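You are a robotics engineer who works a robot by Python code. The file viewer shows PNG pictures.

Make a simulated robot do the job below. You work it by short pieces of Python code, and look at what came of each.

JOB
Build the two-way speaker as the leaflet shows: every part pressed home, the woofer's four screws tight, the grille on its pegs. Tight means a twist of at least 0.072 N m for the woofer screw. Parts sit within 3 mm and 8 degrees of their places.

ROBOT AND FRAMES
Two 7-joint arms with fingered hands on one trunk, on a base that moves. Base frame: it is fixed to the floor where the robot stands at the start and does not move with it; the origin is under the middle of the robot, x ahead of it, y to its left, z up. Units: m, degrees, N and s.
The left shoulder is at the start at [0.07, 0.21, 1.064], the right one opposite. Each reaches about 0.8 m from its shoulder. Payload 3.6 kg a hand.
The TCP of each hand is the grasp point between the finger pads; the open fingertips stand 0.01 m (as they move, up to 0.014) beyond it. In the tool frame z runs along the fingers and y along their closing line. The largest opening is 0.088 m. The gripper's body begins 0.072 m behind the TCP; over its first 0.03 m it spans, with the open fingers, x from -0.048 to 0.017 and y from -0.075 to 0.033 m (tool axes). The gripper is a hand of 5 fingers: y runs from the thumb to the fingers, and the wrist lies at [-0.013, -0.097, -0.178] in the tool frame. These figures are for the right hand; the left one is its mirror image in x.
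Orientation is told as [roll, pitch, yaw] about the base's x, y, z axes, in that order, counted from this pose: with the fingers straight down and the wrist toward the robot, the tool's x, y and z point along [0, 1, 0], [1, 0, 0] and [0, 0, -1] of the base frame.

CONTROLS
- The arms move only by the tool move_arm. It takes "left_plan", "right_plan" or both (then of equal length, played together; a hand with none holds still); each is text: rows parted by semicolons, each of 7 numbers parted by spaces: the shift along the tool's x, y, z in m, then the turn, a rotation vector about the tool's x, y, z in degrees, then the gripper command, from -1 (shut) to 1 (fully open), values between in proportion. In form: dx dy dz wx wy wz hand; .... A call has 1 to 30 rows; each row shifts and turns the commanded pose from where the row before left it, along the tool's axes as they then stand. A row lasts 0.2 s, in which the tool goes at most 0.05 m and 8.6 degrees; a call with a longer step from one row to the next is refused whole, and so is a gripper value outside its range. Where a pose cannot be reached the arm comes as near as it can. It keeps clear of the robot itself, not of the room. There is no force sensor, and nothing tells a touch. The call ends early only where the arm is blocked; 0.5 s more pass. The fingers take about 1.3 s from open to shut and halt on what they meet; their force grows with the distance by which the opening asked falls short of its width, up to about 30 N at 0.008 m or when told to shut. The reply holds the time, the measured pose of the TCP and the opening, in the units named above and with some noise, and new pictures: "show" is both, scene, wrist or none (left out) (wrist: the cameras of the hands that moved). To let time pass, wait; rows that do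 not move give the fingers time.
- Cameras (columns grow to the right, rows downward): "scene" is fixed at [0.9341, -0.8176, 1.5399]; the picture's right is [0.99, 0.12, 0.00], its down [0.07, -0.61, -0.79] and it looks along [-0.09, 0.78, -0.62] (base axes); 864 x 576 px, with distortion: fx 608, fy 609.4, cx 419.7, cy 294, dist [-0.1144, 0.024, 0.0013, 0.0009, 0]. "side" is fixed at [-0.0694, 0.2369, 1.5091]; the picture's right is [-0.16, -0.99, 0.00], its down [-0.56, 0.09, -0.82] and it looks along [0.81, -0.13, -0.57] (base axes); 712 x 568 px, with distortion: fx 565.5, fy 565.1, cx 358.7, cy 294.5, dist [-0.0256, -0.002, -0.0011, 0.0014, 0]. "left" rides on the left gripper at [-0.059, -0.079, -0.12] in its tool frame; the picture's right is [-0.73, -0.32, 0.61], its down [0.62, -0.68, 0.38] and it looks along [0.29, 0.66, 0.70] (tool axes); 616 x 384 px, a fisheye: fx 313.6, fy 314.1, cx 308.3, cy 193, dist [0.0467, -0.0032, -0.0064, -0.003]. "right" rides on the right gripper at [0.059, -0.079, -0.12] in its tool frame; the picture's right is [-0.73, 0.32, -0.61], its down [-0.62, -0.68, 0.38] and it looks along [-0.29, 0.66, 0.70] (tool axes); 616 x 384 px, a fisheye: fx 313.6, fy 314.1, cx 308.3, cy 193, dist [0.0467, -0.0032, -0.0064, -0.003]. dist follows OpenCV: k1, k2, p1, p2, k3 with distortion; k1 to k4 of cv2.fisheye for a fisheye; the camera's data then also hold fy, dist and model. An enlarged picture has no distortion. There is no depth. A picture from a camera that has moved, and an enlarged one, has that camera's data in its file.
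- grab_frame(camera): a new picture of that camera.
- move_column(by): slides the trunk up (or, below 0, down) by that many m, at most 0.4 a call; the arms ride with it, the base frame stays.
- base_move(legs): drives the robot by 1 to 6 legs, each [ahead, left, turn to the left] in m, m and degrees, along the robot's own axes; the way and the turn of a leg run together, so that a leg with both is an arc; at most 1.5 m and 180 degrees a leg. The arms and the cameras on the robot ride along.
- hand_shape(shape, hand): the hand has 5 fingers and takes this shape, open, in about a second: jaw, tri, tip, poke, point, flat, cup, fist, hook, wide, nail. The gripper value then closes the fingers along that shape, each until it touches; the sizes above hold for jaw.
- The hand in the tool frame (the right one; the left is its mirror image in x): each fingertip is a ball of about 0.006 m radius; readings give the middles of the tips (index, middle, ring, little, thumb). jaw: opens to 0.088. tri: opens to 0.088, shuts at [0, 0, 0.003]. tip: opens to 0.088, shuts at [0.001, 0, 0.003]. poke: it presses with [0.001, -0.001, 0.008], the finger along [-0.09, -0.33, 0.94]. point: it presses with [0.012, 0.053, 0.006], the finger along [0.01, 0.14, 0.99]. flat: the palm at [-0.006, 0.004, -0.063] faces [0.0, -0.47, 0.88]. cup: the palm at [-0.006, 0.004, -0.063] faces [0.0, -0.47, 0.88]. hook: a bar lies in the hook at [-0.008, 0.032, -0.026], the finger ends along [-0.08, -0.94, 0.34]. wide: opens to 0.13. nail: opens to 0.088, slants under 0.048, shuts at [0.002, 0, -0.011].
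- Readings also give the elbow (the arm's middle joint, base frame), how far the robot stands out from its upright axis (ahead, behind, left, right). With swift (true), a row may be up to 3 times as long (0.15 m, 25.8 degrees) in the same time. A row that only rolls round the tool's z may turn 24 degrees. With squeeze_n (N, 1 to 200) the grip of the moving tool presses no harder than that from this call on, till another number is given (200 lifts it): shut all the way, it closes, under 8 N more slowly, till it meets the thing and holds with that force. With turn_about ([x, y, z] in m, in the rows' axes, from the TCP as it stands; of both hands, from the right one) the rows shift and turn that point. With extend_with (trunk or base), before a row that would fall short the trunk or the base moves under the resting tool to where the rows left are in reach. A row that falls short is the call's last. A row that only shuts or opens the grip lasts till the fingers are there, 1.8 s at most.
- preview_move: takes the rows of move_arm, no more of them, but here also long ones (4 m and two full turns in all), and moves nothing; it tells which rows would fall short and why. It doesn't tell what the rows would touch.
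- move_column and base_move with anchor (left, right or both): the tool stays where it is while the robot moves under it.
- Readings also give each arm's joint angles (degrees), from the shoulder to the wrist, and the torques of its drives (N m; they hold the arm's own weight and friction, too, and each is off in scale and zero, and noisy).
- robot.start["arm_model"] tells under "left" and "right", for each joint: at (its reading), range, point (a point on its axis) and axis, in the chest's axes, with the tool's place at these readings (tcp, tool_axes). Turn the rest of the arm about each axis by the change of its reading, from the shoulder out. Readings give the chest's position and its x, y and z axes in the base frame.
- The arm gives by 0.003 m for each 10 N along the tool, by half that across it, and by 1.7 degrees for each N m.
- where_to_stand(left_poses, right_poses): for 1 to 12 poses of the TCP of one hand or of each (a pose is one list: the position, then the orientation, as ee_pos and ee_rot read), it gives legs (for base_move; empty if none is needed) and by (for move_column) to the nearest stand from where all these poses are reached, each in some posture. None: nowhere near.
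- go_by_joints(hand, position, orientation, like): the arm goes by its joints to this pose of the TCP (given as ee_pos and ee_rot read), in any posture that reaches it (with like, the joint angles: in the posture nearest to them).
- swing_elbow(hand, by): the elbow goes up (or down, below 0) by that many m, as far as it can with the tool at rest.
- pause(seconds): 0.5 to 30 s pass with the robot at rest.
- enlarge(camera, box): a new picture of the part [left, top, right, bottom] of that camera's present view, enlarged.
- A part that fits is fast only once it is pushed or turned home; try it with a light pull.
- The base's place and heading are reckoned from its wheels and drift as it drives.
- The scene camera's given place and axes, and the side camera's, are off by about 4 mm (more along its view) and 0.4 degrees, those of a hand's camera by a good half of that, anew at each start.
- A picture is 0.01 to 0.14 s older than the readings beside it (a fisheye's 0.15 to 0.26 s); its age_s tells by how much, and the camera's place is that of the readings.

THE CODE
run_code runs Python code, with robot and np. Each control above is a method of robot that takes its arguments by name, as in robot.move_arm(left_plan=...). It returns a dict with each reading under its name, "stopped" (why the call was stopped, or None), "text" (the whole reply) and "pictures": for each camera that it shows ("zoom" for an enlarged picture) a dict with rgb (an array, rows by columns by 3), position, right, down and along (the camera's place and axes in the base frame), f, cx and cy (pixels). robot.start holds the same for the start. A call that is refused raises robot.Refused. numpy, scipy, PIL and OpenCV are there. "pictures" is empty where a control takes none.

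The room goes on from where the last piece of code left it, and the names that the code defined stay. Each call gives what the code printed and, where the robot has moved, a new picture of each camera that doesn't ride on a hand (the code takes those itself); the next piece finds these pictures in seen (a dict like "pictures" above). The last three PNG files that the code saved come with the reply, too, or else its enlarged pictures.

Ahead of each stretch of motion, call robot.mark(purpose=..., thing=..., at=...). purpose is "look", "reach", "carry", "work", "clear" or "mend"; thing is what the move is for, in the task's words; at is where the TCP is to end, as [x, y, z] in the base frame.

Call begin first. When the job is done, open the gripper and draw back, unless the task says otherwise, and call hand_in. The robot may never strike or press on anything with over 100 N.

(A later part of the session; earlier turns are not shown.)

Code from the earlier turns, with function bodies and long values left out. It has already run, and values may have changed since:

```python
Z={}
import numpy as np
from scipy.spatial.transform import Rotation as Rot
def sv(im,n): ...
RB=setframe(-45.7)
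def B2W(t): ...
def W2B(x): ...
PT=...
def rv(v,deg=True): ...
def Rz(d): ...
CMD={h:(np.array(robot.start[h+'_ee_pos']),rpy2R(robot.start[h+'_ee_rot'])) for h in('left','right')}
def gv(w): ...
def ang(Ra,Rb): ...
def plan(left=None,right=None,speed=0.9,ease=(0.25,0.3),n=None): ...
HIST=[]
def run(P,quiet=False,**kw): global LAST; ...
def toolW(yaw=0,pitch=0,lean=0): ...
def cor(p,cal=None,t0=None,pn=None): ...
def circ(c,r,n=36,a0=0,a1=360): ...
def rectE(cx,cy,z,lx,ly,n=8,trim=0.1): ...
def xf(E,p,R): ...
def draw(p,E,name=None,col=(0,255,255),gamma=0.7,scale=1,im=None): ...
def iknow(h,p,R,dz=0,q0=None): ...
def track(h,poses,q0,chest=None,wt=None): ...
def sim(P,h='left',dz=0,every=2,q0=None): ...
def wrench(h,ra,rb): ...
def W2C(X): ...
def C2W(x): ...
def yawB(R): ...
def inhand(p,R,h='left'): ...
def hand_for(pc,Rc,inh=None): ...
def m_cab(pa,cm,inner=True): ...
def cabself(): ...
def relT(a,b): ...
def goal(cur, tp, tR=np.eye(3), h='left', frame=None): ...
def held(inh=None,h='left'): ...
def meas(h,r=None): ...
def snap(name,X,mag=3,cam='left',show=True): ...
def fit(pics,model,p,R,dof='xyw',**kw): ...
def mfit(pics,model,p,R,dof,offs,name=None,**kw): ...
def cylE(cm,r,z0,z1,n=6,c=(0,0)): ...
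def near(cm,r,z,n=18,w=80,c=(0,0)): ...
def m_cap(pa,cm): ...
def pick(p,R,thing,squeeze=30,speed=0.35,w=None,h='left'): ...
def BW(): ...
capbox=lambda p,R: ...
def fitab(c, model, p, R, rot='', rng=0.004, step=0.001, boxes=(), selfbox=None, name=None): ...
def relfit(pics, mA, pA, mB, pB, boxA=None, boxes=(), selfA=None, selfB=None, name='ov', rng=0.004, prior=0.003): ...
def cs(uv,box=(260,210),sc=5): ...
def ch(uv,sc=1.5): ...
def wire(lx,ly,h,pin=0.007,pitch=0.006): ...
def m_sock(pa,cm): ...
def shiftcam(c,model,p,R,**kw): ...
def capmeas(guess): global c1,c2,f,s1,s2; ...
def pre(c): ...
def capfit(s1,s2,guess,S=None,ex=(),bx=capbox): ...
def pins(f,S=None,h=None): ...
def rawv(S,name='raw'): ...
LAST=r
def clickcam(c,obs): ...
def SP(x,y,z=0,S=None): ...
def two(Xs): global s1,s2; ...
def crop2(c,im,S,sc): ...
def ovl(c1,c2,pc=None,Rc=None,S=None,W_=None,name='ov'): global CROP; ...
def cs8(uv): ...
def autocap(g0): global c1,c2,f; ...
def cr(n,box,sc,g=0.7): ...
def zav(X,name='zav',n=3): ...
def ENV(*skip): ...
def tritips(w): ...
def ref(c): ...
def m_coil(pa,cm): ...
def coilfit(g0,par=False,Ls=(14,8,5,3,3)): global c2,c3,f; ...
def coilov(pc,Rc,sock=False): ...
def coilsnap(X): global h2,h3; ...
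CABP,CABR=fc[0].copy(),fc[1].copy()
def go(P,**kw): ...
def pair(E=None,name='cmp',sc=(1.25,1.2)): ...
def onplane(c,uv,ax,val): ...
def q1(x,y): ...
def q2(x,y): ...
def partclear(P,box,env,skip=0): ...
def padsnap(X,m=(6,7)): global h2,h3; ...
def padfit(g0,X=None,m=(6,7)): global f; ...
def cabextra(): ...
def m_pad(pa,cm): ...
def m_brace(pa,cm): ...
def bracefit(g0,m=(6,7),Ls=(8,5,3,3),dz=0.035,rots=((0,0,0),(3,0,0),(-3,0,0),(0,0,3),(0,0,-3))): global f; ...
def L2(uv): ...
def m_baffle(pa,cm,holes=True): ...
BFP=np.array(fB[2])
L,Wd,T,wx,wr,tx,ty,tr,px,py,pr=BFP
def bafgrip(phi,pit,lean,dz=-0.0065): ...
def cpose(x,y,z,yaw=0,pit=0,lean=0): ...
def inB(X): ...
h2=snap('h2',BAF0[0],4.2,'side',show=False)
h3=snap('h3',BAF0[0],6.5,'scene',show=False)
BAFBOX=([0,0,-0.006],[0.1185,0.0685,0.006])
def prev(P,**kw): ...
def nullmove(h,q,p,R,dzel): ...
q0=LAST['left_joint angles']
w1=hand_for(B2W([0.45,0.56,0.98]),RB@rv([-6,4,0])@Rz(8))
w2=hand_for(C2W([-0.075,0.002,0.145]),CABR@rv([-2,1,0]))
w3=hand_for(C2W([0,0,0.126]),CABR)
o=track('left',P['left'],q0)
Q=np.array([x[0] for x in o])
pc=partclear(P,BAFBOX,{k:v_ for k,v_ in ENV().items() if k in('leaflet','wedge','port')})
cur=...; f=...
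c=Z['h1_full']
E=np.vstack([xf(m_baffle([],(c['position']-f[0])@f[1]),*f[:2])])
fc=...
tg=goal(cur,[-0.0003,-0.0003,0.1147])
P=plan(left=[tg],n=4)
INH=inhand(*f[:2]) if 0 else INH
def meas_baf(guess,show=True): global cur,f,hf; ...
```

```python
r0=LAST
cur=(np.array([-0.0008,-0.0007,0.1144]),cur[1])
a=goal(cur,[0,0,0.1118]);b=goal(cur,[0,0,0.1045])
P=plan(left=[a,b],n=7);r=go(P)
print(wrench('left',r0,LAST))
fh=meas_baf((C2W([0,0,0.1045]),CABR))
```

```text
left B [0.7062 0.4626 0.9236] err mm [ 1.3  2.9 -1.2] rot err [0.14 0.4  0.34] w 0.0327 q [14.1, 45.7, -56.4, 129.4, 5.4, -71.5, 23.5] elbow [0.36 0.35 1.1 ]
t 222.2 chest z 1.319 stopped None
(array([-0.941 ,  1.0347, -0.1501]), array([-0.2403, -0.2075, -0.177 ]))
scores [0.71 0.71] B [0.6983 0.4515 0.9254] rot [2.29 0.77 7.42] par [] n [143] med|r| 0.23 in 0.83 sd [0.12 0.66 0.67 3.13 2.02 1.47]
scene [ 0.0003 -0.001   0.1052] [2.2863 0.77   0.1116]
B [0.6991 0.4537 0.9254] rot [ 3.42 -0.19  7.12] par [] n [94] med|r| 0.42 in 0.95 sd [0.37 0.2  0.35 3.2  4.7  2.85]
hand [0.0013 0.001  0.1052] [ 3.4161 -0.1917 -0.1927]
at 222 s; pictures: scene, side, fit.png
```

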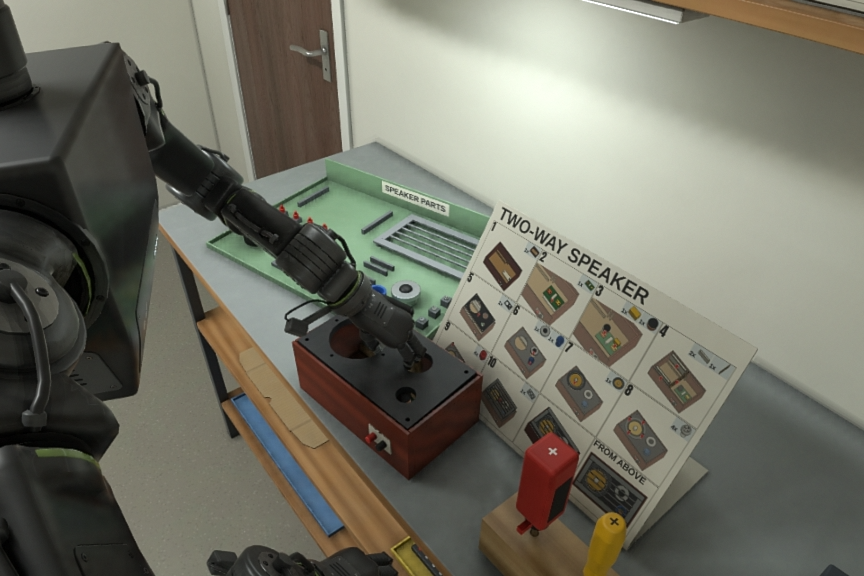

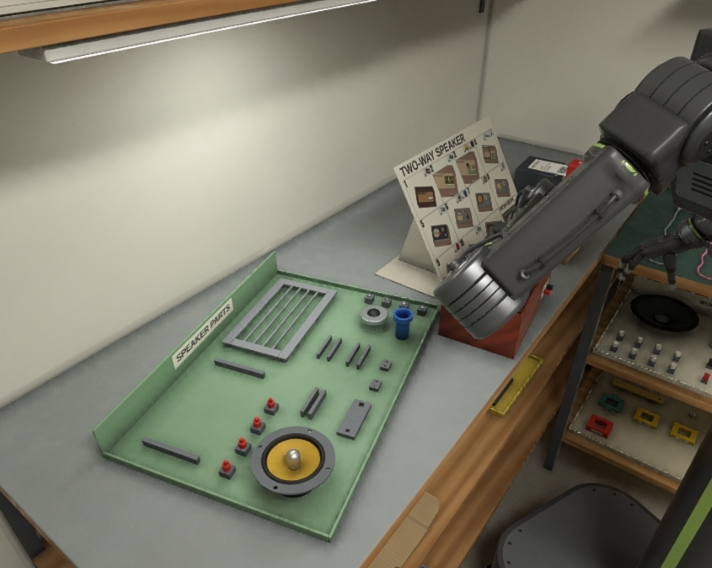

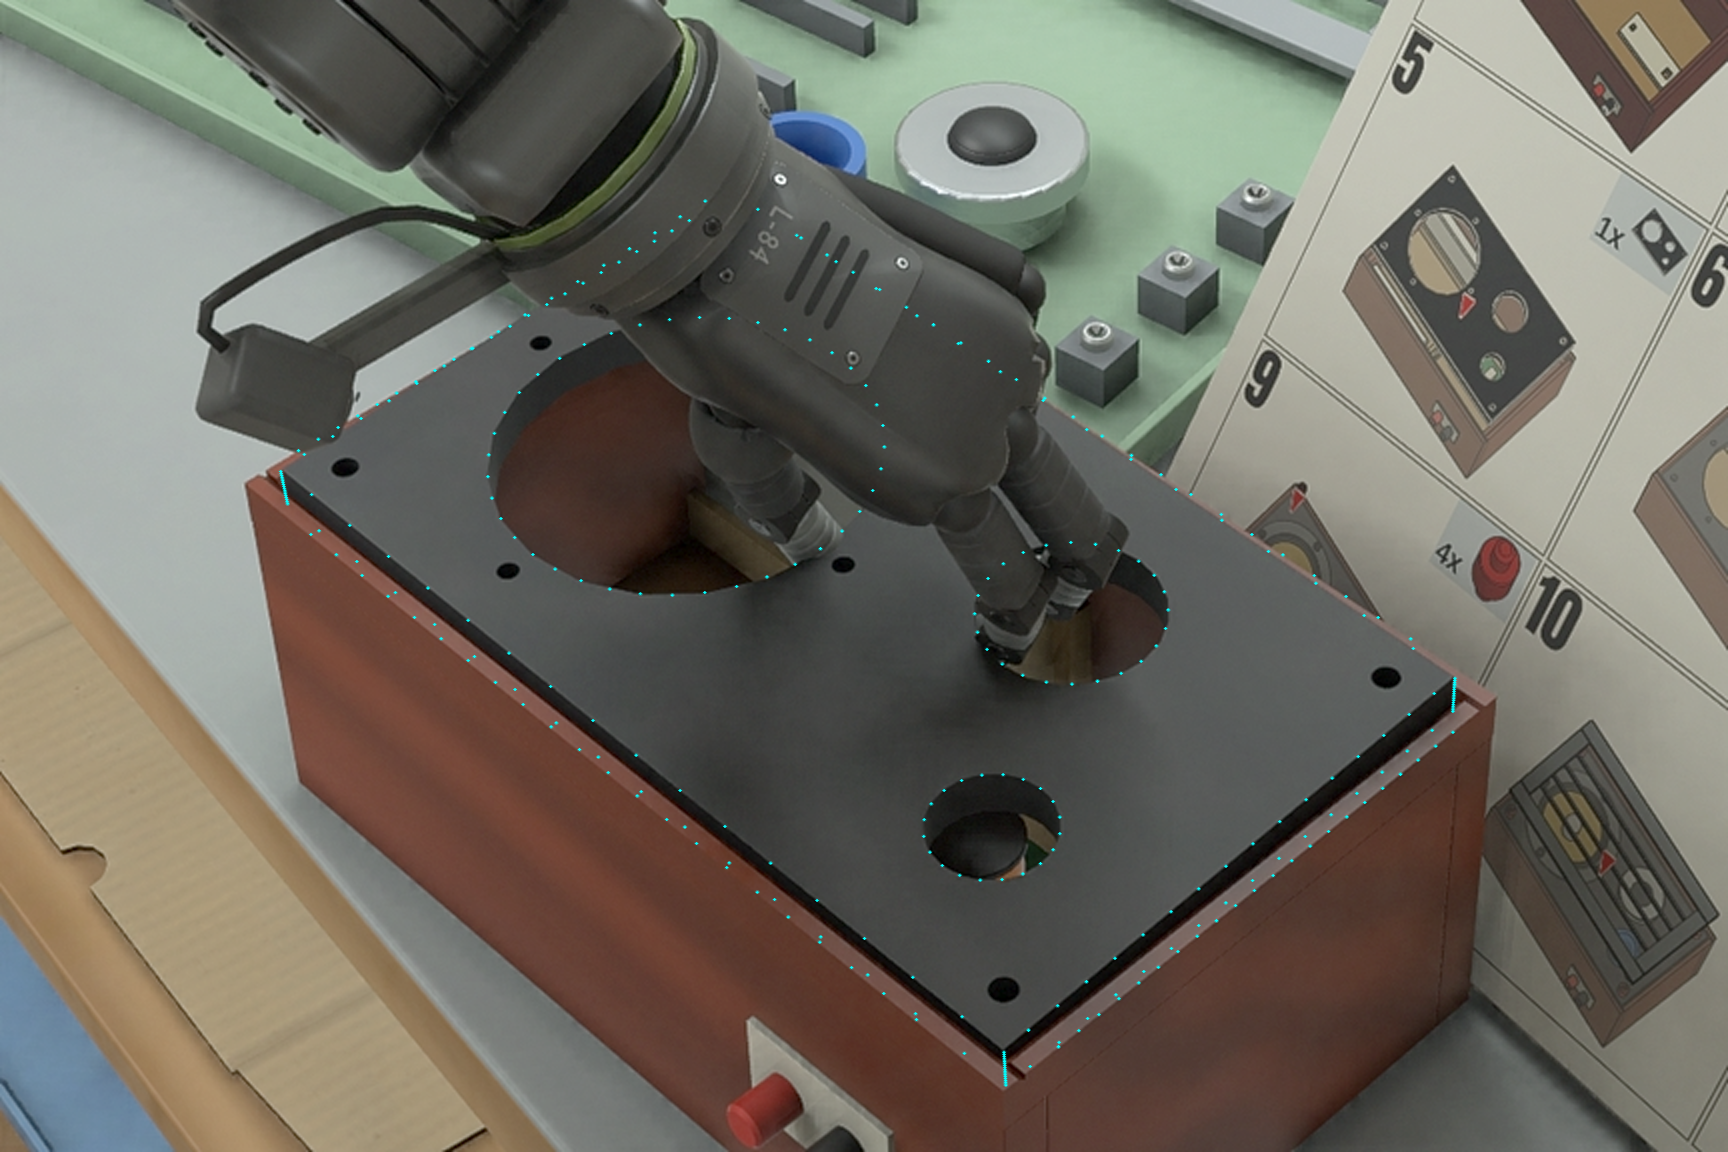

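```python
r0=LAST
p,R=CMD['left']
P=plan(left=[(p+CABR@[-0.0002,-0.001,-0.003],R),(p+CABR@[-0.0003,-0.0012,-0.009],R)],n=6);r=go(P)
print(wrench('left',r0,LAST))
def m_baftop(pa,cm):
    L,Wd,T,wx,wr,tx,ty,tr,px,py,pr=BFP
    E=[rectE(0,0,0,L,Wd,16,0.05),circ((wx,0,0),wr,40),circ((tx,ty,0),tr,24),circ((px,py,0),pr,20)]
    return np.vstack(E)
def meas_top(guess,cams='s',hand=True):
    global f,cur
    padsnap(C2W([0,0,0.1]),(3.5,3.3))
    pics=[h3] if cams=='s' else [h2,h3]
    f=mfit(pics,m_baftop,guess[0],guess[1],'zuv',[(0,0,0),(0,0,-0.002),(0,0,0.002)],Ls=(6,4,3,3))
    cur=relT(f[:2],(CABP,CABR));print('scene',cur[0],Rot.from_matrix(cur[1]).as_euler('xyz',degrees=True))
    print('corners z',[round(float((cur[0]+cur[1]@[a*0.1185,b*0.0685,0])[2])*1000,1) for a,b in((-1,-1),(1,-1),(1,1),(-1,1))])
    E=np.vstack([xf(m_baftop([],None),*f[:2])])
    sv(draw(h3,E,scale=2),'fit.png')
meas_top((C2W([0,0,0.1]),CABR))
```

```text
left B [0.7058 0.4607 0.9163] err mm [1.  2.2 0.5] rot err [0.23 0.23 0.6 ] w 0.0327 q [13.5, 45.3, -56.6, 128.4, 4.3, -70.6, 23.8] elbow [0.36 0.35 1.1 ]
t 223.7 chest z 1.3191 stopped None
(array([-0.0812, -2.4919, -8.4375]), array([ 0.3493, -0.0801,  0.1882]))
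scores [0.76 0.76 0.76] B [0.6979 0.4525 0.9194] rot [ 0.22 -0.03  7.31] par [] n [96] med|r| 0.66 in 0.93 sd [0.23 5.07 2.98]
scene [0.     0.     0.0992] [ 0.2162 -0.0288 -0.0001]
corners z [98.9, 99.0, 99.5, 99.4]
at 224 s; pictures: scene, side, fit.png
```

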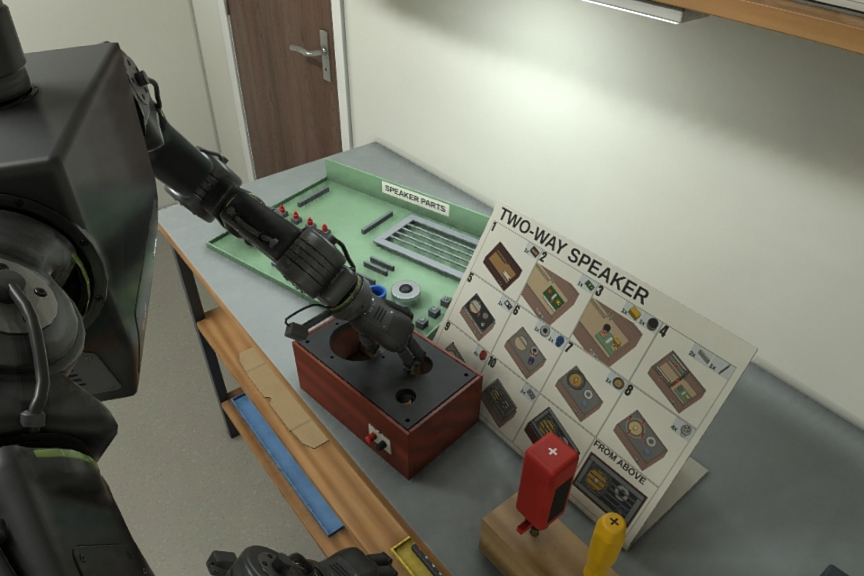

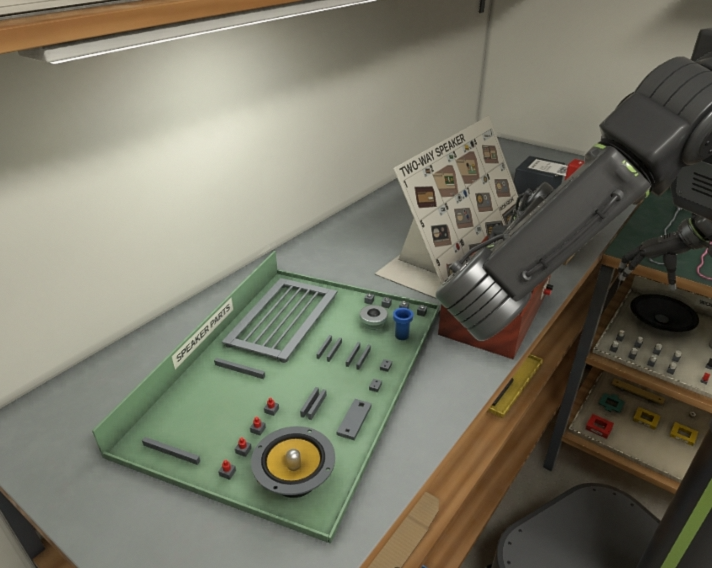

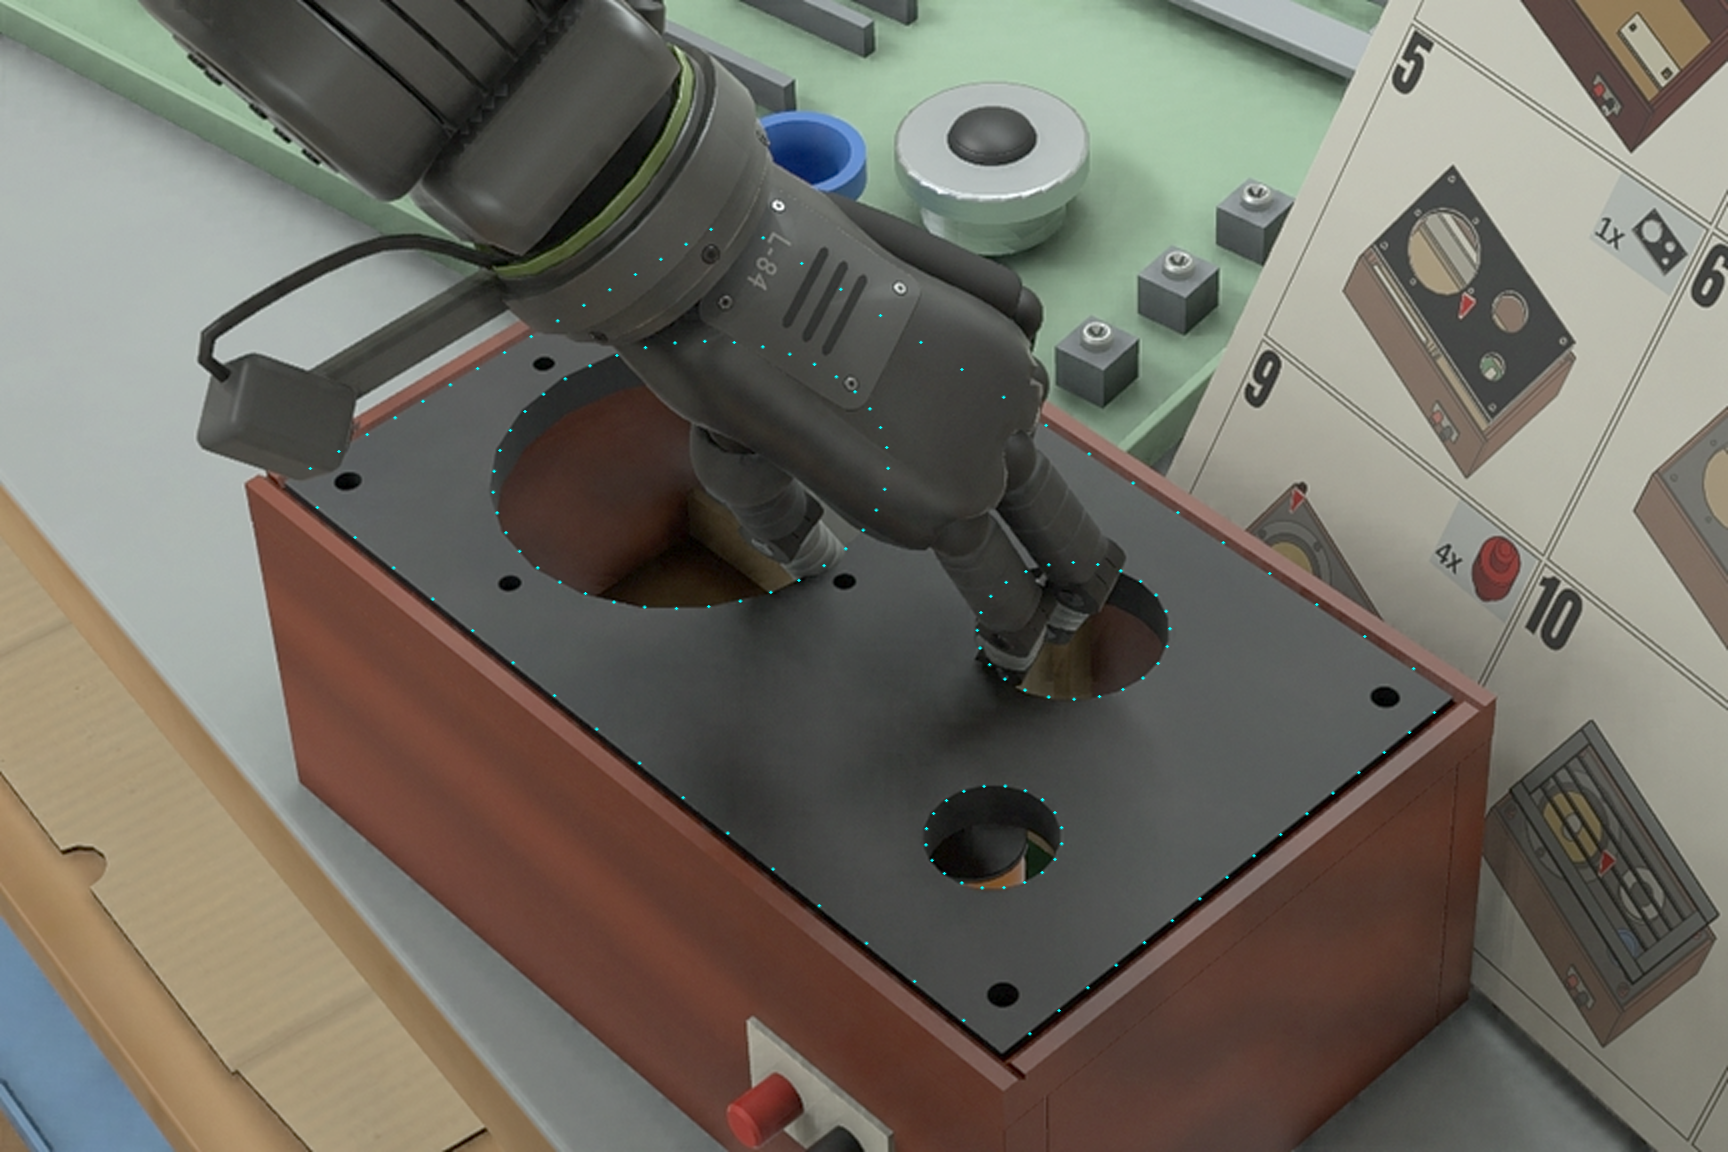

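```python
robot.mark(purpose='work',thing='press the baffle home',at=[float(x) for x in CMD['left'][0]+[0,0,-0.007]])
p,R=CMD['left']
P=plan(left=[(p+[0,0,-0.007],R)],n=4);r=go(P)
print(wrench('left',r0,LAST),LAST['left_fingertips'])
meas_top((C2W([0,0,0.099]),CABR))
```

```text
left B [0.7069 0.4612 0.9103] err mm [2.1 2.7 1.5] rot err [0.36 0.22 0.47] w 0.0329 q [13.1, 45.1, -56.8, 127.4, 3.6, -69.6, 23.8] elbow [0.36 0.35 1.1 ]
t 224.9 chest z 1.3196 stopped None
(array([  0.9078,  -2.7609, -11.0794]), array([-0.0061,  0.2465, -0.0797])) [[-0.007, 0.0211, 0.0026], [0.0065, 0.0221, 0.0019], [0.0214, -0.0026, -0.055], [0.031, -0.0046, -0.0585], [0.0036, -0.0228, 0.0017]]
scores [0.91 0.91 0.91] B [0.6979 0.4525 0.9191] rot [ 0.18 -0.09  7.31] par [] n [87] med|r| 0.39 in 0.94 sd [0.19 3.33 2.25]
scene [0.     0.     0.0989] [ 0.176  -0.085  -0.0001]
corners z [98.5, 98.8, 99.3, 98.9]
at 225 s; pictures: scene, side, fit.png
```

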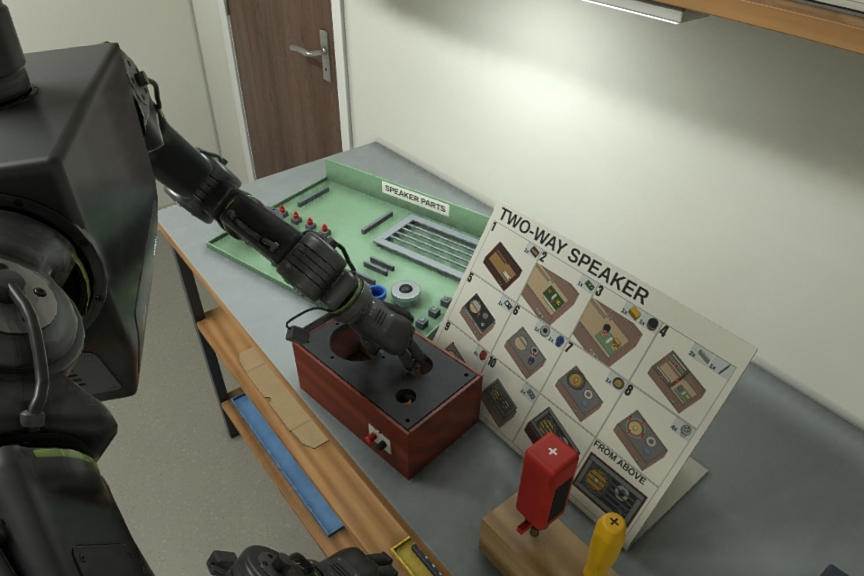

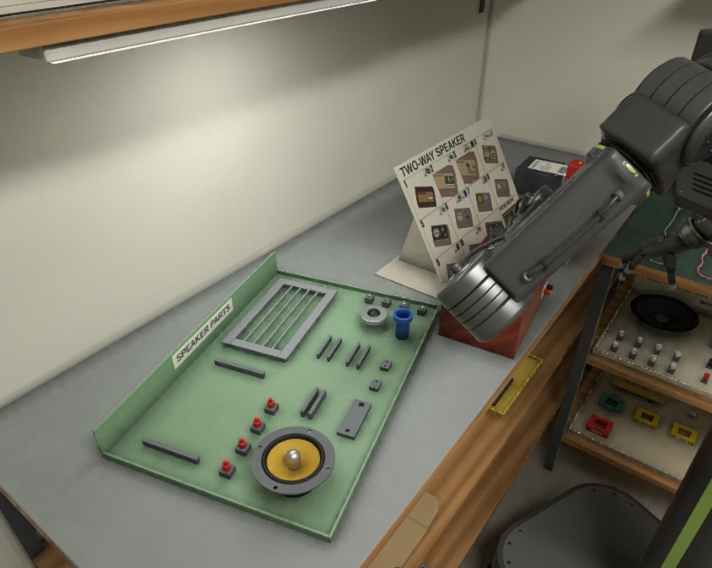

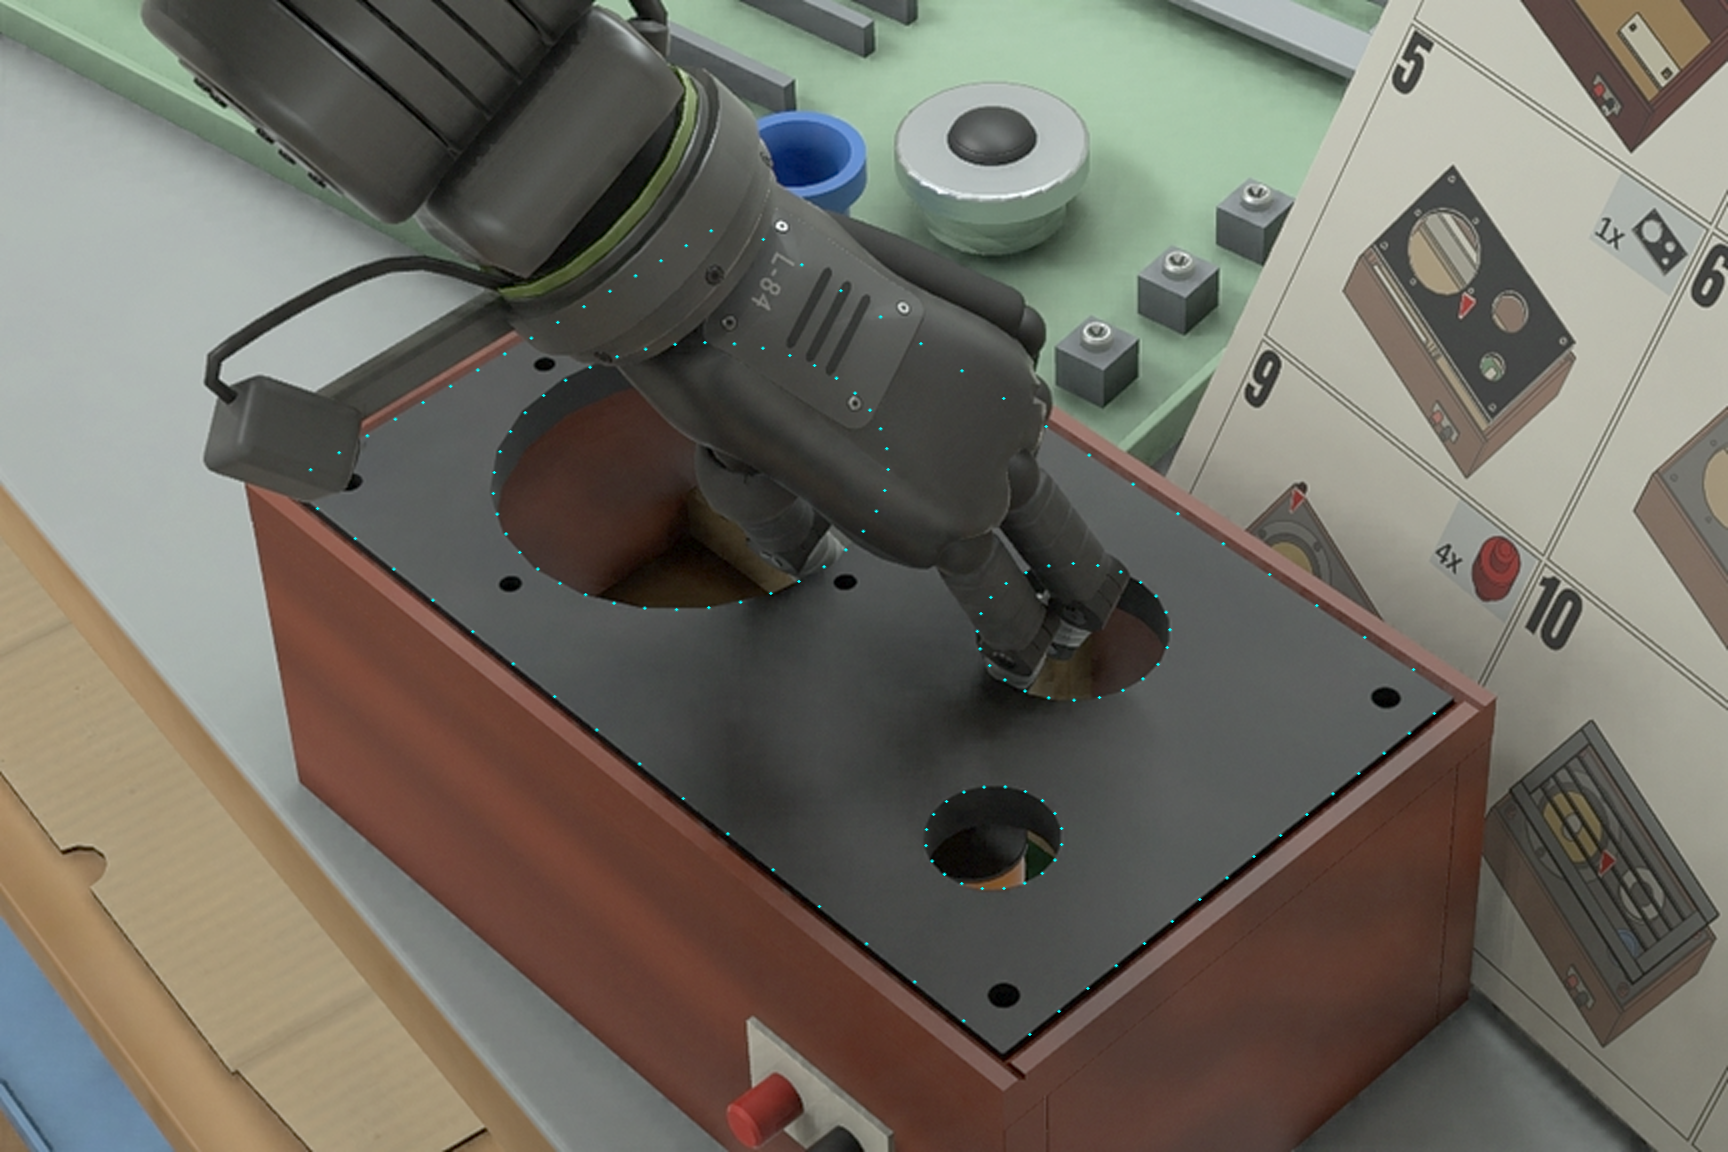

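```python
print(PT)
X=B2W([0.5147,0.597,0.85])
padsnap(X,(7,8))
pair(None,'cmp')
```

```text
{'bFL': array([0.514 , 0.1488, 0.8336]), 'bBL': array([0.5379, 0.1899, 0.8336]), 'bBR': array([0.6107, 0.1471, 0.8337]), 'bFR': array([0.5861, 0.1062, 0.8338]), 'oL': array([0.5335, 0.1645, 0.8418]), 'oR': array([0.5434, 0.1587, 0.8423]), 'yL': array([0.5801, 0.1372, 0.8418]), 'yR': array([0.5901, 0.1313, 0.8422]), 'rFL': array([0.551 , 0.1385, 0.8468]), 'rFR': array([0.5587, 0.1337, 0.8473]), 'rBR': array([0.573 , 0.1576, 0.8474]), 'rBL': array([0.5652, 0.1624, 0.8469]), 'coil': array([0.6325, 0.1006, 0.8474]), 'wh3': array([0.5079, 0.2234, 0.8715]), 's1': array([ 0.8276, -0.0318,  0.8415]), 's2': array([0.8468, 0.0008, 0.8413]), 's3': array([0.866 , 0.0337, 0.8414]), 's4': array([0.8854, 0.0665, 0.8414]), 'port': array([0.7617, 0.0242, 0.8786]), 'tw': array([0.8094, 0.0707, 0.8499]), 'lf': array([0.9932, 0.0347, 0.8223]), 'p1': array([0.4886, 0.3481, 0.8514]), 'p2': array([0.5272, 0.3253, 0.8512]), 'p3': array([0.5662, 0.3024, 0.8512]), 'p4': array([0.6046, 0.2796, 0.8512]), 'wh1': array([0.4163, 0.2776, 0.8714]), 'wh2': array([0.489 , 0.2961, 0.8715]), 'wh4': array([0.4352, 0.2049, 0.8715]), 'fFL': array([0.5027, 0.3885, 0.8474]), 'fsFL': array([0.5509, 0.3657, 0.8474]), 'fFR': array([0.6891, 0.2785, 0.8476]), 'dtop': array([ 1.0237, -0.4267,  1.0462]), 'dhole': array([ 1.0244, -0.4249,  0.8898]), 'cbFL': array([1.0627, 0.0367, 0.8203]), 'cbBL': array([1.1707, 0.1407, 0.8204]), 'ctBL': array([1.1696, 0.1407, 0.9194]), 'ctFL': array([1.0639, 0.0381, 0.9194]), 'ctBR': array([ 1.3452, -0.0399,  0.9194]), 'fBL': array([0.5615, 0.4886, 0.8475]), 'fBR': array([0.748 , 0.3784, 0.8475]), 'fsBL': array([0.532 , 0.4384, 0.8475]), 'fsBR': array([0.6049, 0.4571, 0.8475]), 'fsFR': array([0.6236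, 0.3845, 0.8475]), 'KtFL': array([ 0.6499, -0.1554,  0.9194]), 'KtBL': array([ 0.7524, -0.0471,  0.9195]), 'KtBR': array([ 0.9331, -0.221 ,  0.9193]), 'KtFR': array([ 0.8306, -0.3285,  0.9193]), 'KbFL': array([ 0.6494, -0.1555,  0.8203]), 'SFL': array([ 0.8004, -0.2163,  0.8397]), 'SBL': array([ 0.8197, -0.1959,  0.8397]), 'SHL': array([ 0.8159, -0.2113,  0.8399])}
at 225 s; pictures: cmp.png
```

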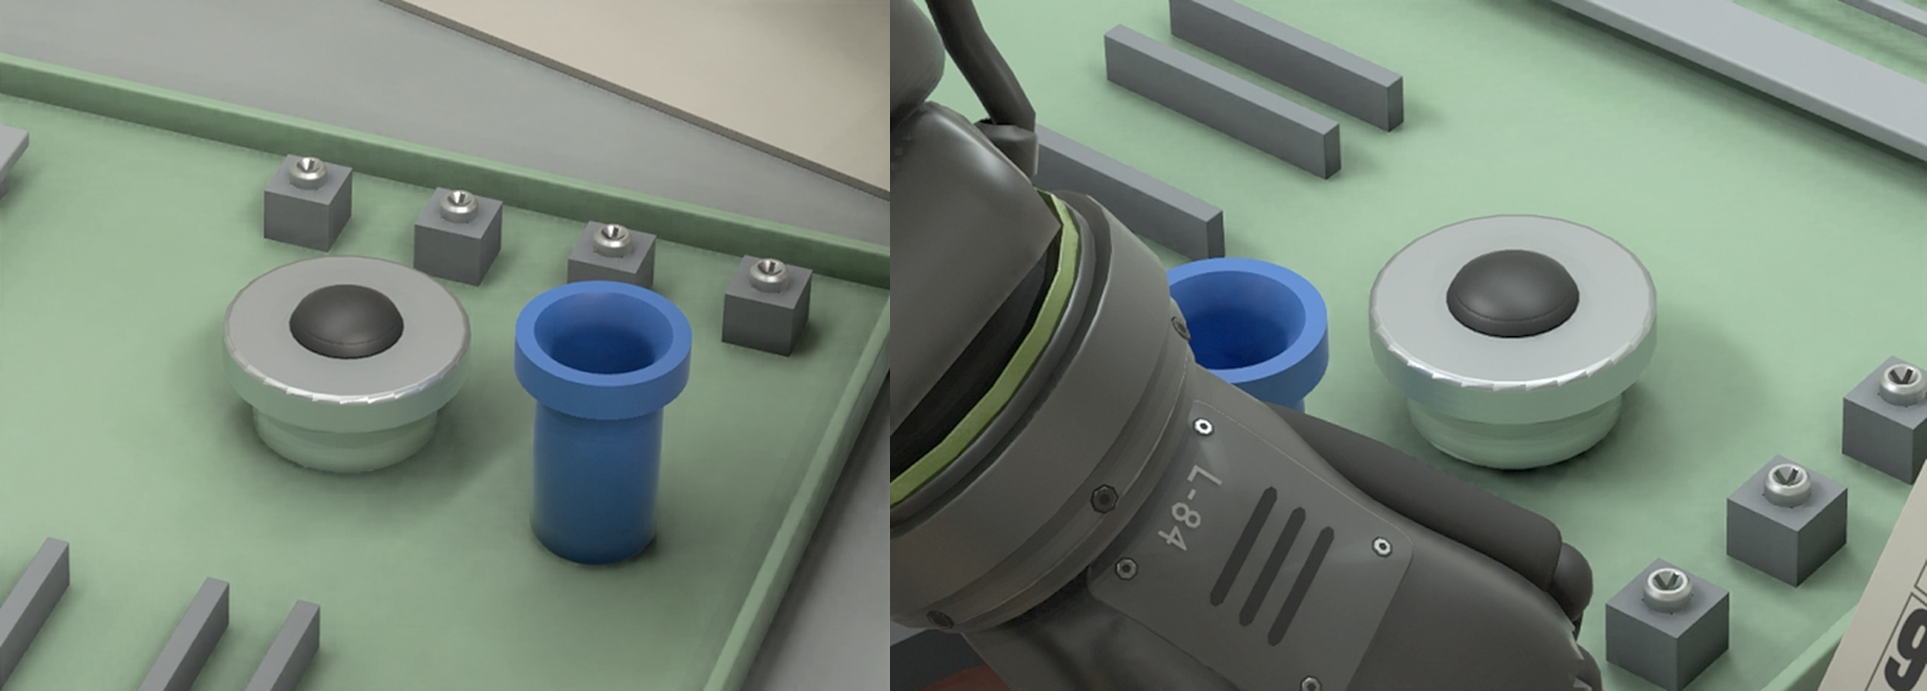

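```python
def m_tw(pa,cm,body=True):
    rf,tf,rb,rd,hb=pa if len(pa) else TWP
    E=[near(-np.array(cm)*[1,1,-1],rf-0.0005,0,22,70),cylE(cm,rf,-tf,-0.001,5),near(cm,rf,-tf,20,70),circ((0,0,0.0),rd,10,*(np.degrees(np.arctan2(cm[1],cm[0]))+np.array([-70,70])))]
    if body: E+=[cylE(cm,rb,-hb+0.003,-hb+0.008,4)]
    return np.vstack(E)
TWP=[0.026,0.009,0.0205,0.012,0.026]
ft=fit([h2,h3],m_tw,PT['tw'],np.eye(3),'xyz',par=TWP,Ls=(14,8,5,3,3),name='fit')
def m_port(pa,cm):
    rf,tf,rb,ri=pa if len(pa) else POP
    return np.vstack([circ((0,0,0),rf,30),circ((0,0,0),ri,20),cylE(cm,rf,-tf,0,4),near(cm,rf,-tf,14,70),cylE(cm,rb,-0.05,-0.02,8)])
POP=[0.018,0.009,0.0138,0.0138]
fp_=fit([h2,h3],m_port,PT['port'],np.eye(3),'xyz',par=POP,Ls=(14,8,5,3,3),name='fit2')
```

```text
B [0.5143 0.6289 0.8504] rot [ 0.   0.  45.7] par [0.0271 0.0094 0.0228 0.0125 0.026 ] n [68, 65] med|r| 0.35 in 0.82 sd [ 0.07  0.09  0.13  0.13  0.26  0.15  0.16 20.  ]
B [0.5149 0.5622 0.8776] rot [ 0.   0.  45.7] par [0.0189 0.009  0.0137 0.0149] n [88, 25] med|r| 0.23 in 0.97 sd [0.07 0.05 0.07 0.05 0.14 0.12 0.07]
at 225 s; pictures: fit.png, fit2.png
```

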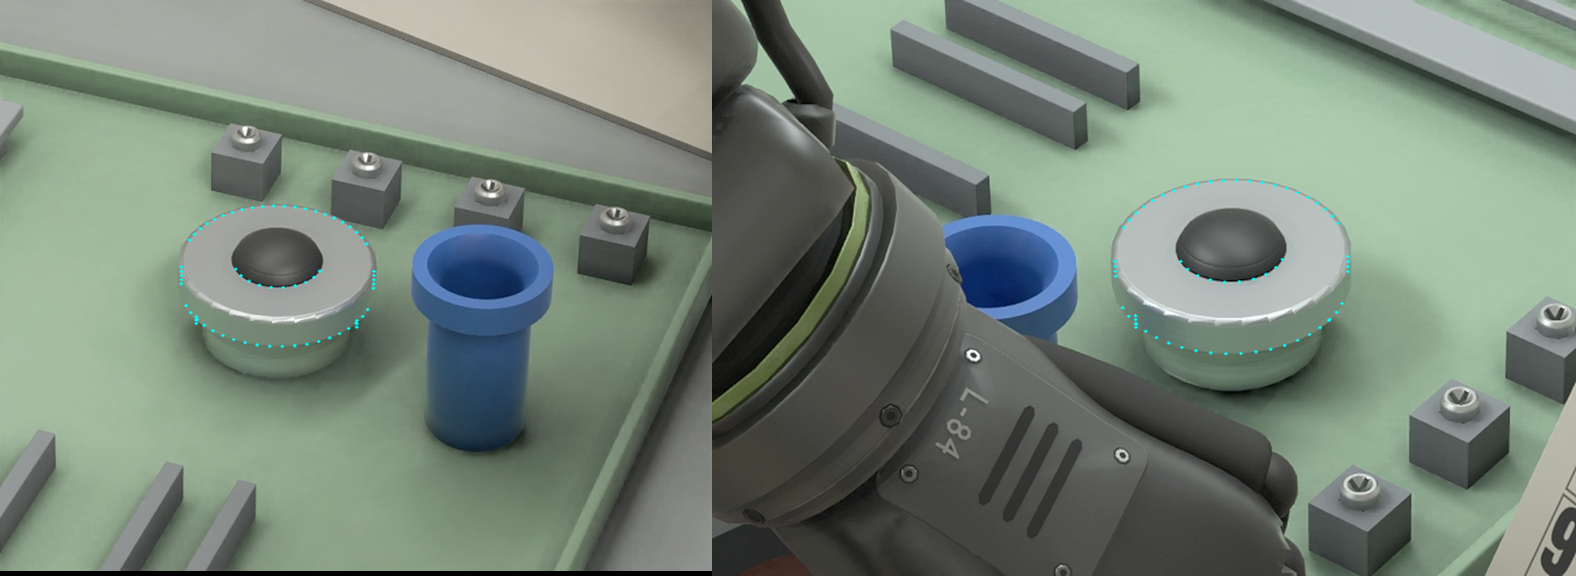

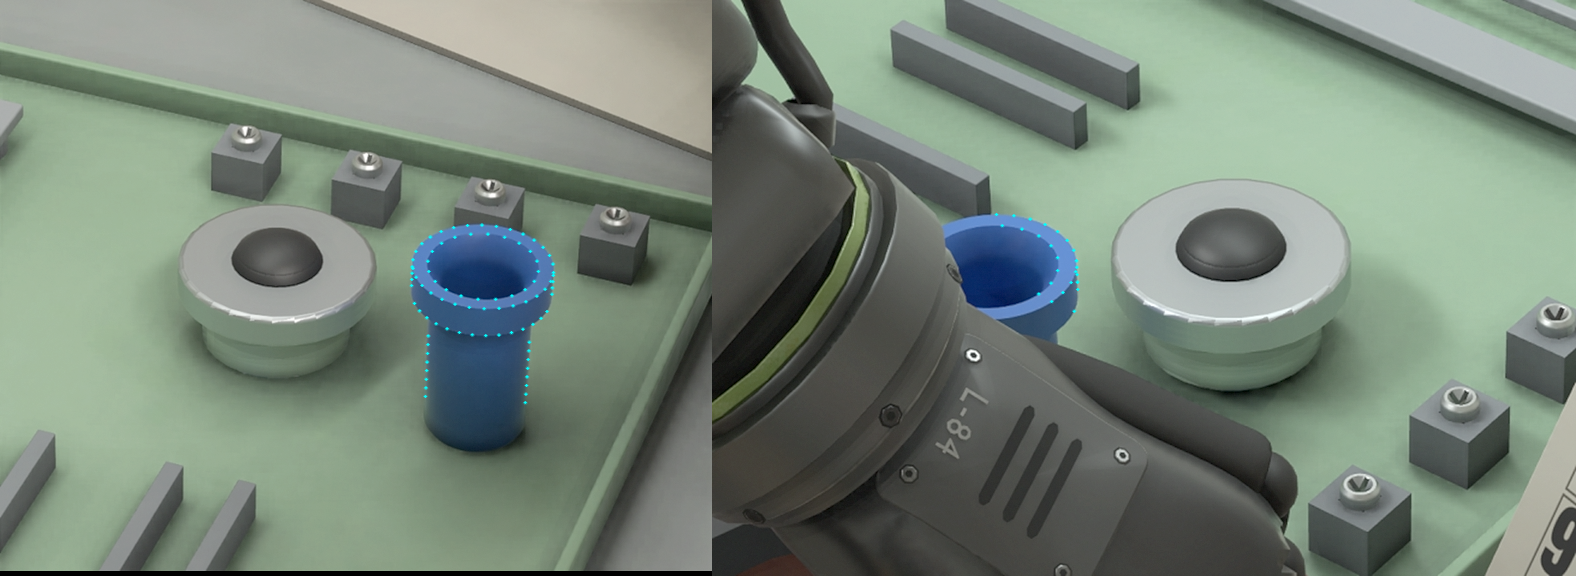

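```python
TW0=ft[0].copy();TWP=[0.0272,0.0094,0.0208,0.0125,0.026];PO0=fp_[0].copy();POP=list(fp_[2])
print([r_['left_width'] for r_ in HIST[-14:]])
print(yawB(CMD['left'][1]), W2C(CMD['left'][0]))
Rc=CMD['left'][1];print((CABR.T@Rc).round(3))
for yw in (-70,-55,-40,-20,0):
    for pit in (0,5):
        Rr=toolW(yw,pit,0);q,e,pts=iknow('left',C2W([0.01,0,0.105]),Rr);print(yw,pit,np.round(q),round(e*1000,1),np.round(W2B(pts[3]),2))
print('tweeter pick')
for yw in (-90,-70,-55,-40,-20,0):
    Rr=toolW(yw,0,0);q,e,pts=iknow('left',TW0,Rr);q2,e2,pts2=iknow('left',C2W([tx,ty,0.11]),Rr);q3,e3,pts3=iknow('left',C2W([px,py,0.11]),Rr);print(yw,np.round(q),round(e*1000,1),np.round(q2),round(e2*1000,1),np.round(q3),round(e3*1000,1))
```

```text
[0.0014, 0.0218, 0.0223, 0.0223, 0.0824, 0.0501, 0.0352, 0.0333, 0.0327, 0.0325, 0.0326, 0.0327, 0.0327, 0.0329]
116.92162607881185 [0.0076 0.0051 0.0887]
[[-0.318  0.935 -0.155]
 [ 0.892  0.35   0.284]
 [ 0.32  -0.048 -0.946]]
-70 0 [ 18.  55. -54. 125.  36. -51.  15.] 0.0 [0.33 0.37 1.14]
-70 5 [ 15.  57. -54. 125.  33. -43.  16.] 0.2 [0.32 0.36 1.15]
-55 0 [ 11.  51. -49. 128.  22. -59.  31.] 0.0 [0.34 0.35 1.12]
-55 5 [  8.  52. -48. 129.  16. -53.  34.] 0.0 [0.32 0.34 1.12]
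-40 0 [  6.  45. -46. 130.  10. -69.  44.] 0.0 [0.35 0.33 1.09]
-40 5 [  3.  46. -46. 131.   3. -64.  47.] 0.0 [0.34 0.32 1.09]
-20 0 [-11.  19. -27. 130. -10. -81.  36.] 0.2 [0.43 0.21 1.03]
-20 5 [ -1.  36. -44. 130. -11. -80.  59.] 0.0 [0.37 0.29 1.06]
0 0 [-18.  -7. -18. 127. -33. -80.  31.] 0.1 [0.53 0.13 1.02]
0 5 [-16.   4. -26. 127. -34. -81.  44.] 0.0 [0.49 0.15 1.02]
tweeter pick
-90 [ 34.  59. -61.  66. 118. -51. -89.] 0.0 [ 33.  51. -62. 113.  62. -49. -16.] 0.0 [ 30.  44. -62. 118.  49. -55.  -5.] 0.1
-70 [ 30.  64. -62.  76. 113. -33. -66.] 0.0 [ 23.  48. -54. 119.  40. -54.  11.] 0.0 [ 20.  40. -56. 123.  29. -62.  18.] 0.0
-55 [ 29.  67. -66.  83.  96. -21. -36.] 0.0 [ 17.  44. -49. 122.  25. -62.  28.] 0.0 [ 15.  36. -52. 125.  15. -70.  31.] 0.0
-40 [ 21.  67. -57.  89.  57. -21.  11.] 0.0 [ 13.  39. -46. 123.  13. -72.  41.] 0.1 [ 11.  30. -51. 126.   3. -79.  43.] 0.0
-20 [  7.  61. -39.  95.  28. -36.  46.] 0.1 [ -7.   6. -21. 123. -13. -81.  24.] 0.2 [-12.  -3. -28. 124. -25. -80.  24.] 0.0
0 [  3.  54. -31.  98.  14. -53.  64.] 0.0 [-11. -13. -16. 120. -35. -80.  29.] 0.0 [-16. -16. -26. 120. -44. -80.  35.] 0.0
at 225 s; pictures: none, as the robot has not moved
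```

```python
p,R=CMD['left']
Rp=toolW(-60,0,0)
pc=C2W([0.014,-0.010,0.0989+0.009+0.006])-B2W([0.001,0.002,-0.002])+B2W([0,0,0])
print(W2C(pc), B2W([0,0,0]))
```

```text
[ 0.0128 -0.0119  0.1159] [0. 0. 0.]
at 225 s; pictures: none, as the robot has not moved
```

```python
robot.mark(purpose='work',thing='press the baffle home',at=[float(x) for x in C2W([0.014,-0.010,0.108])])
g1=gv(0.045)
run({'left':[(p+[0,0,0.004],R,g1),(p+[0,0,0.005],R,g1),(p+[0,0,0.006],R,g1)]})
print(LAST['left_fingertips'])
p1=CMD['left'][0]
up=p1+[0,0,0.026]
P=plan(left=[(p1+[0,0,0.012],R,g1),(up,R@rv(0.15*Rot.from_matrix(R.T@Rp).as_rotvec(),False),g1),(pc+[0,0,0.008],Rp,gv(0.024)),(pc,Rp,gv(0.024))],n=10)
o=sim(P,every=3)
for pp,RR,g_ in P['left']:
    T_=np.array(tritips((g_+1)*0.044))[[0,1,4]]@RR.T+pp;print(np.round(W2C(T_)*1000).tolist())
```

```text
left B [0.7057 0.4603 0.9129] err mm [ 0.9  1.8 -1.9] rot err [0.08 0.39 0.4 ] w 0.0448 q [13.2, 45.3, -56.7, 127.8, 4.1, -70.0, 23.7] elbow [0.36 0.35 1.1 ]
t 226.0 chest z 1.3197 stopped None
[[-0.0071, 0.0301, 0.0033], [0.0073, 0.0294, 0.003], [0.0208, -0.0042, -0.0513], [0.031, -0.0061, -0.0558], [0.0014, -0.029, 0.0024]]
0 [ 13.  46. -56. 129.   5. -70.  24.] elbow [0.356 0.35  1.1  ] wrist [0.647 0.378 1.097] err 0.0
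3 [ 14.  49. -53. 132.  14. -69.  25.] elbow [0.347 0.357 1.112] wrist [0.637 0.391 1.122] err 0.0
6 [ 13.  51. -50. 132.  22. -63.  27.] elbow [0.338 0.356 1.119] wrist [0.626 0.401 1.123] err 0.0
9 [ 12.  51. -49. 130.  25. -59.  27.] elbow [0.334 0.352 1.12 ] wrist [0.622 0.405 1.114] err 0.0
[[35.0, 11.0, 94.0], [31.0, 24.0, 98.0], [-19.0, -4.0, 99.0]]
[[35.0, 11.0, 108.0], [31.0, 24.0, 112.0], [-19.0, -4.0, 112.0]]
[[35.0, 11.0, 116.0], [30.0, 24.0, 119.0], [-19.0, -4.0, 120.0]]
[[34.0, 9.0, 117.0], [29.0, 22.0, 120.0], [-17.0, -6.0, 120.0]]
[[34.0, 6.0, 118.0], [29.0, 19.0, 121.0], [-15.0, -8.0, 121.0]]
[[34.0, 2.0, 119.0], [28.0, 15.0, 121.0], [-12.0, -11.0, 121.0]]
[[33.0, -2.0, 120.0], [28.0, 11.0, 121.0], [-10.0, -14.0, 121.0]]
[[33.0, -7.0, 121.0], [27.0, 6.0, 121.0], [-7.0, -17.0, 121.0]]
[[31.0, -10.0, 117.0], [26.0, 3.0, 117.0], [-4.0, -19.0, 118.0]]
[[31.0, -10.0, 113.0], [26.0, 3.0, 113.0], [-4.0, -19.0, 113.0]]
at 226 s; pictures: scene, side
```

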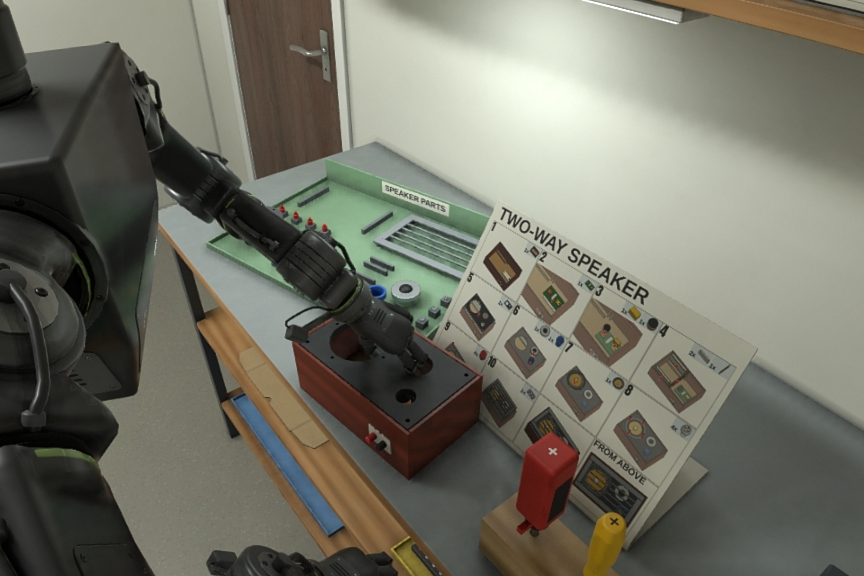

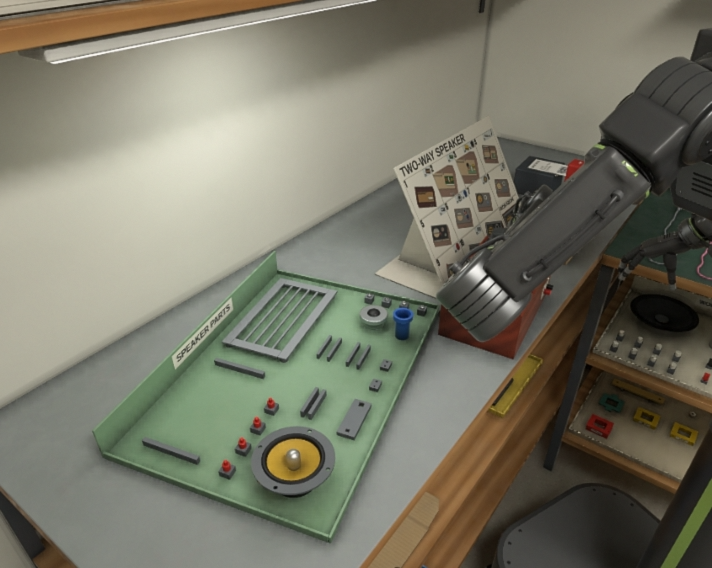

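```python
r=go(P,squeeze_n=200);r0=LAST;print(LAST['left_fingertips'])
p,R=CMD['left']
P=plan(left=[(p+[0,0,-0.017],R)],n=6);r=go(P)
print(wrench('left',r0,LAST),LAST['left_fingertips'],W2C(meas('left')[0]))
meas_top((C2W([0,0,0.098]),CABR))
```

```text
left B [0.7125 0.4448 0.9324] err mm [ 0.5  2.4 -3.7] rot err [0.18 0.13 0.29] w 0.0232 q [11.8, 50.6, -49.1, 130.0, 24.2, -60.1, 27.3] elbow [0.33 0.35 1.11]
t 228.6 chest z 1.3197 stopped None
[[-0.0067, 0.0176, 0.0041], [0.0077, 0.0181, 0.0028], [0.0215, -0.0062, -0.047], [0.0311, -0.0069, -0.0526], [0.0003, -0.0182, 0.0012]]
left B [0.7145 0.4431 0.9296] err mm [ 2.4  0.7 10.5] rot err [0.29 0.05 0.27] w 0.0254 q [11.7, 49.9, -49.4, 128.8, 23.9, -59.4, 26.9] elbow [0.34 0.35 1.11]
t 230.3 chest z 1.3198 stopped None
(array([ -0.6838,  -3.3351, -31.2876]), array([ 0.7189, -0.905 ,  0.347 ])) [[-0.0069, 0.0173, 0.0033], [0.0071, 0.0148, 0.0014], [0.0207, -0.0061, -0.0476], [0.0309, -0.0071, -0.0533], [0.0014, -0.0188, 0.0018]] [ 0.0153 -0.0115  0.1094]
scores [0.95 0.95 0.95] B [0.6979 0.4525 0.9192] rot [0.22 0.08 7.31] par [] n [114] med|r| 0.41 in 0.97 sd [0.11 2.81 1.94]
scene [0.    0.    0.099] [0.2212 0.0777 0.0002]
corners z [98.9, 98.6, 99.1, 99.5]
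at 230 s; pictures: scene, side, fit.png
```

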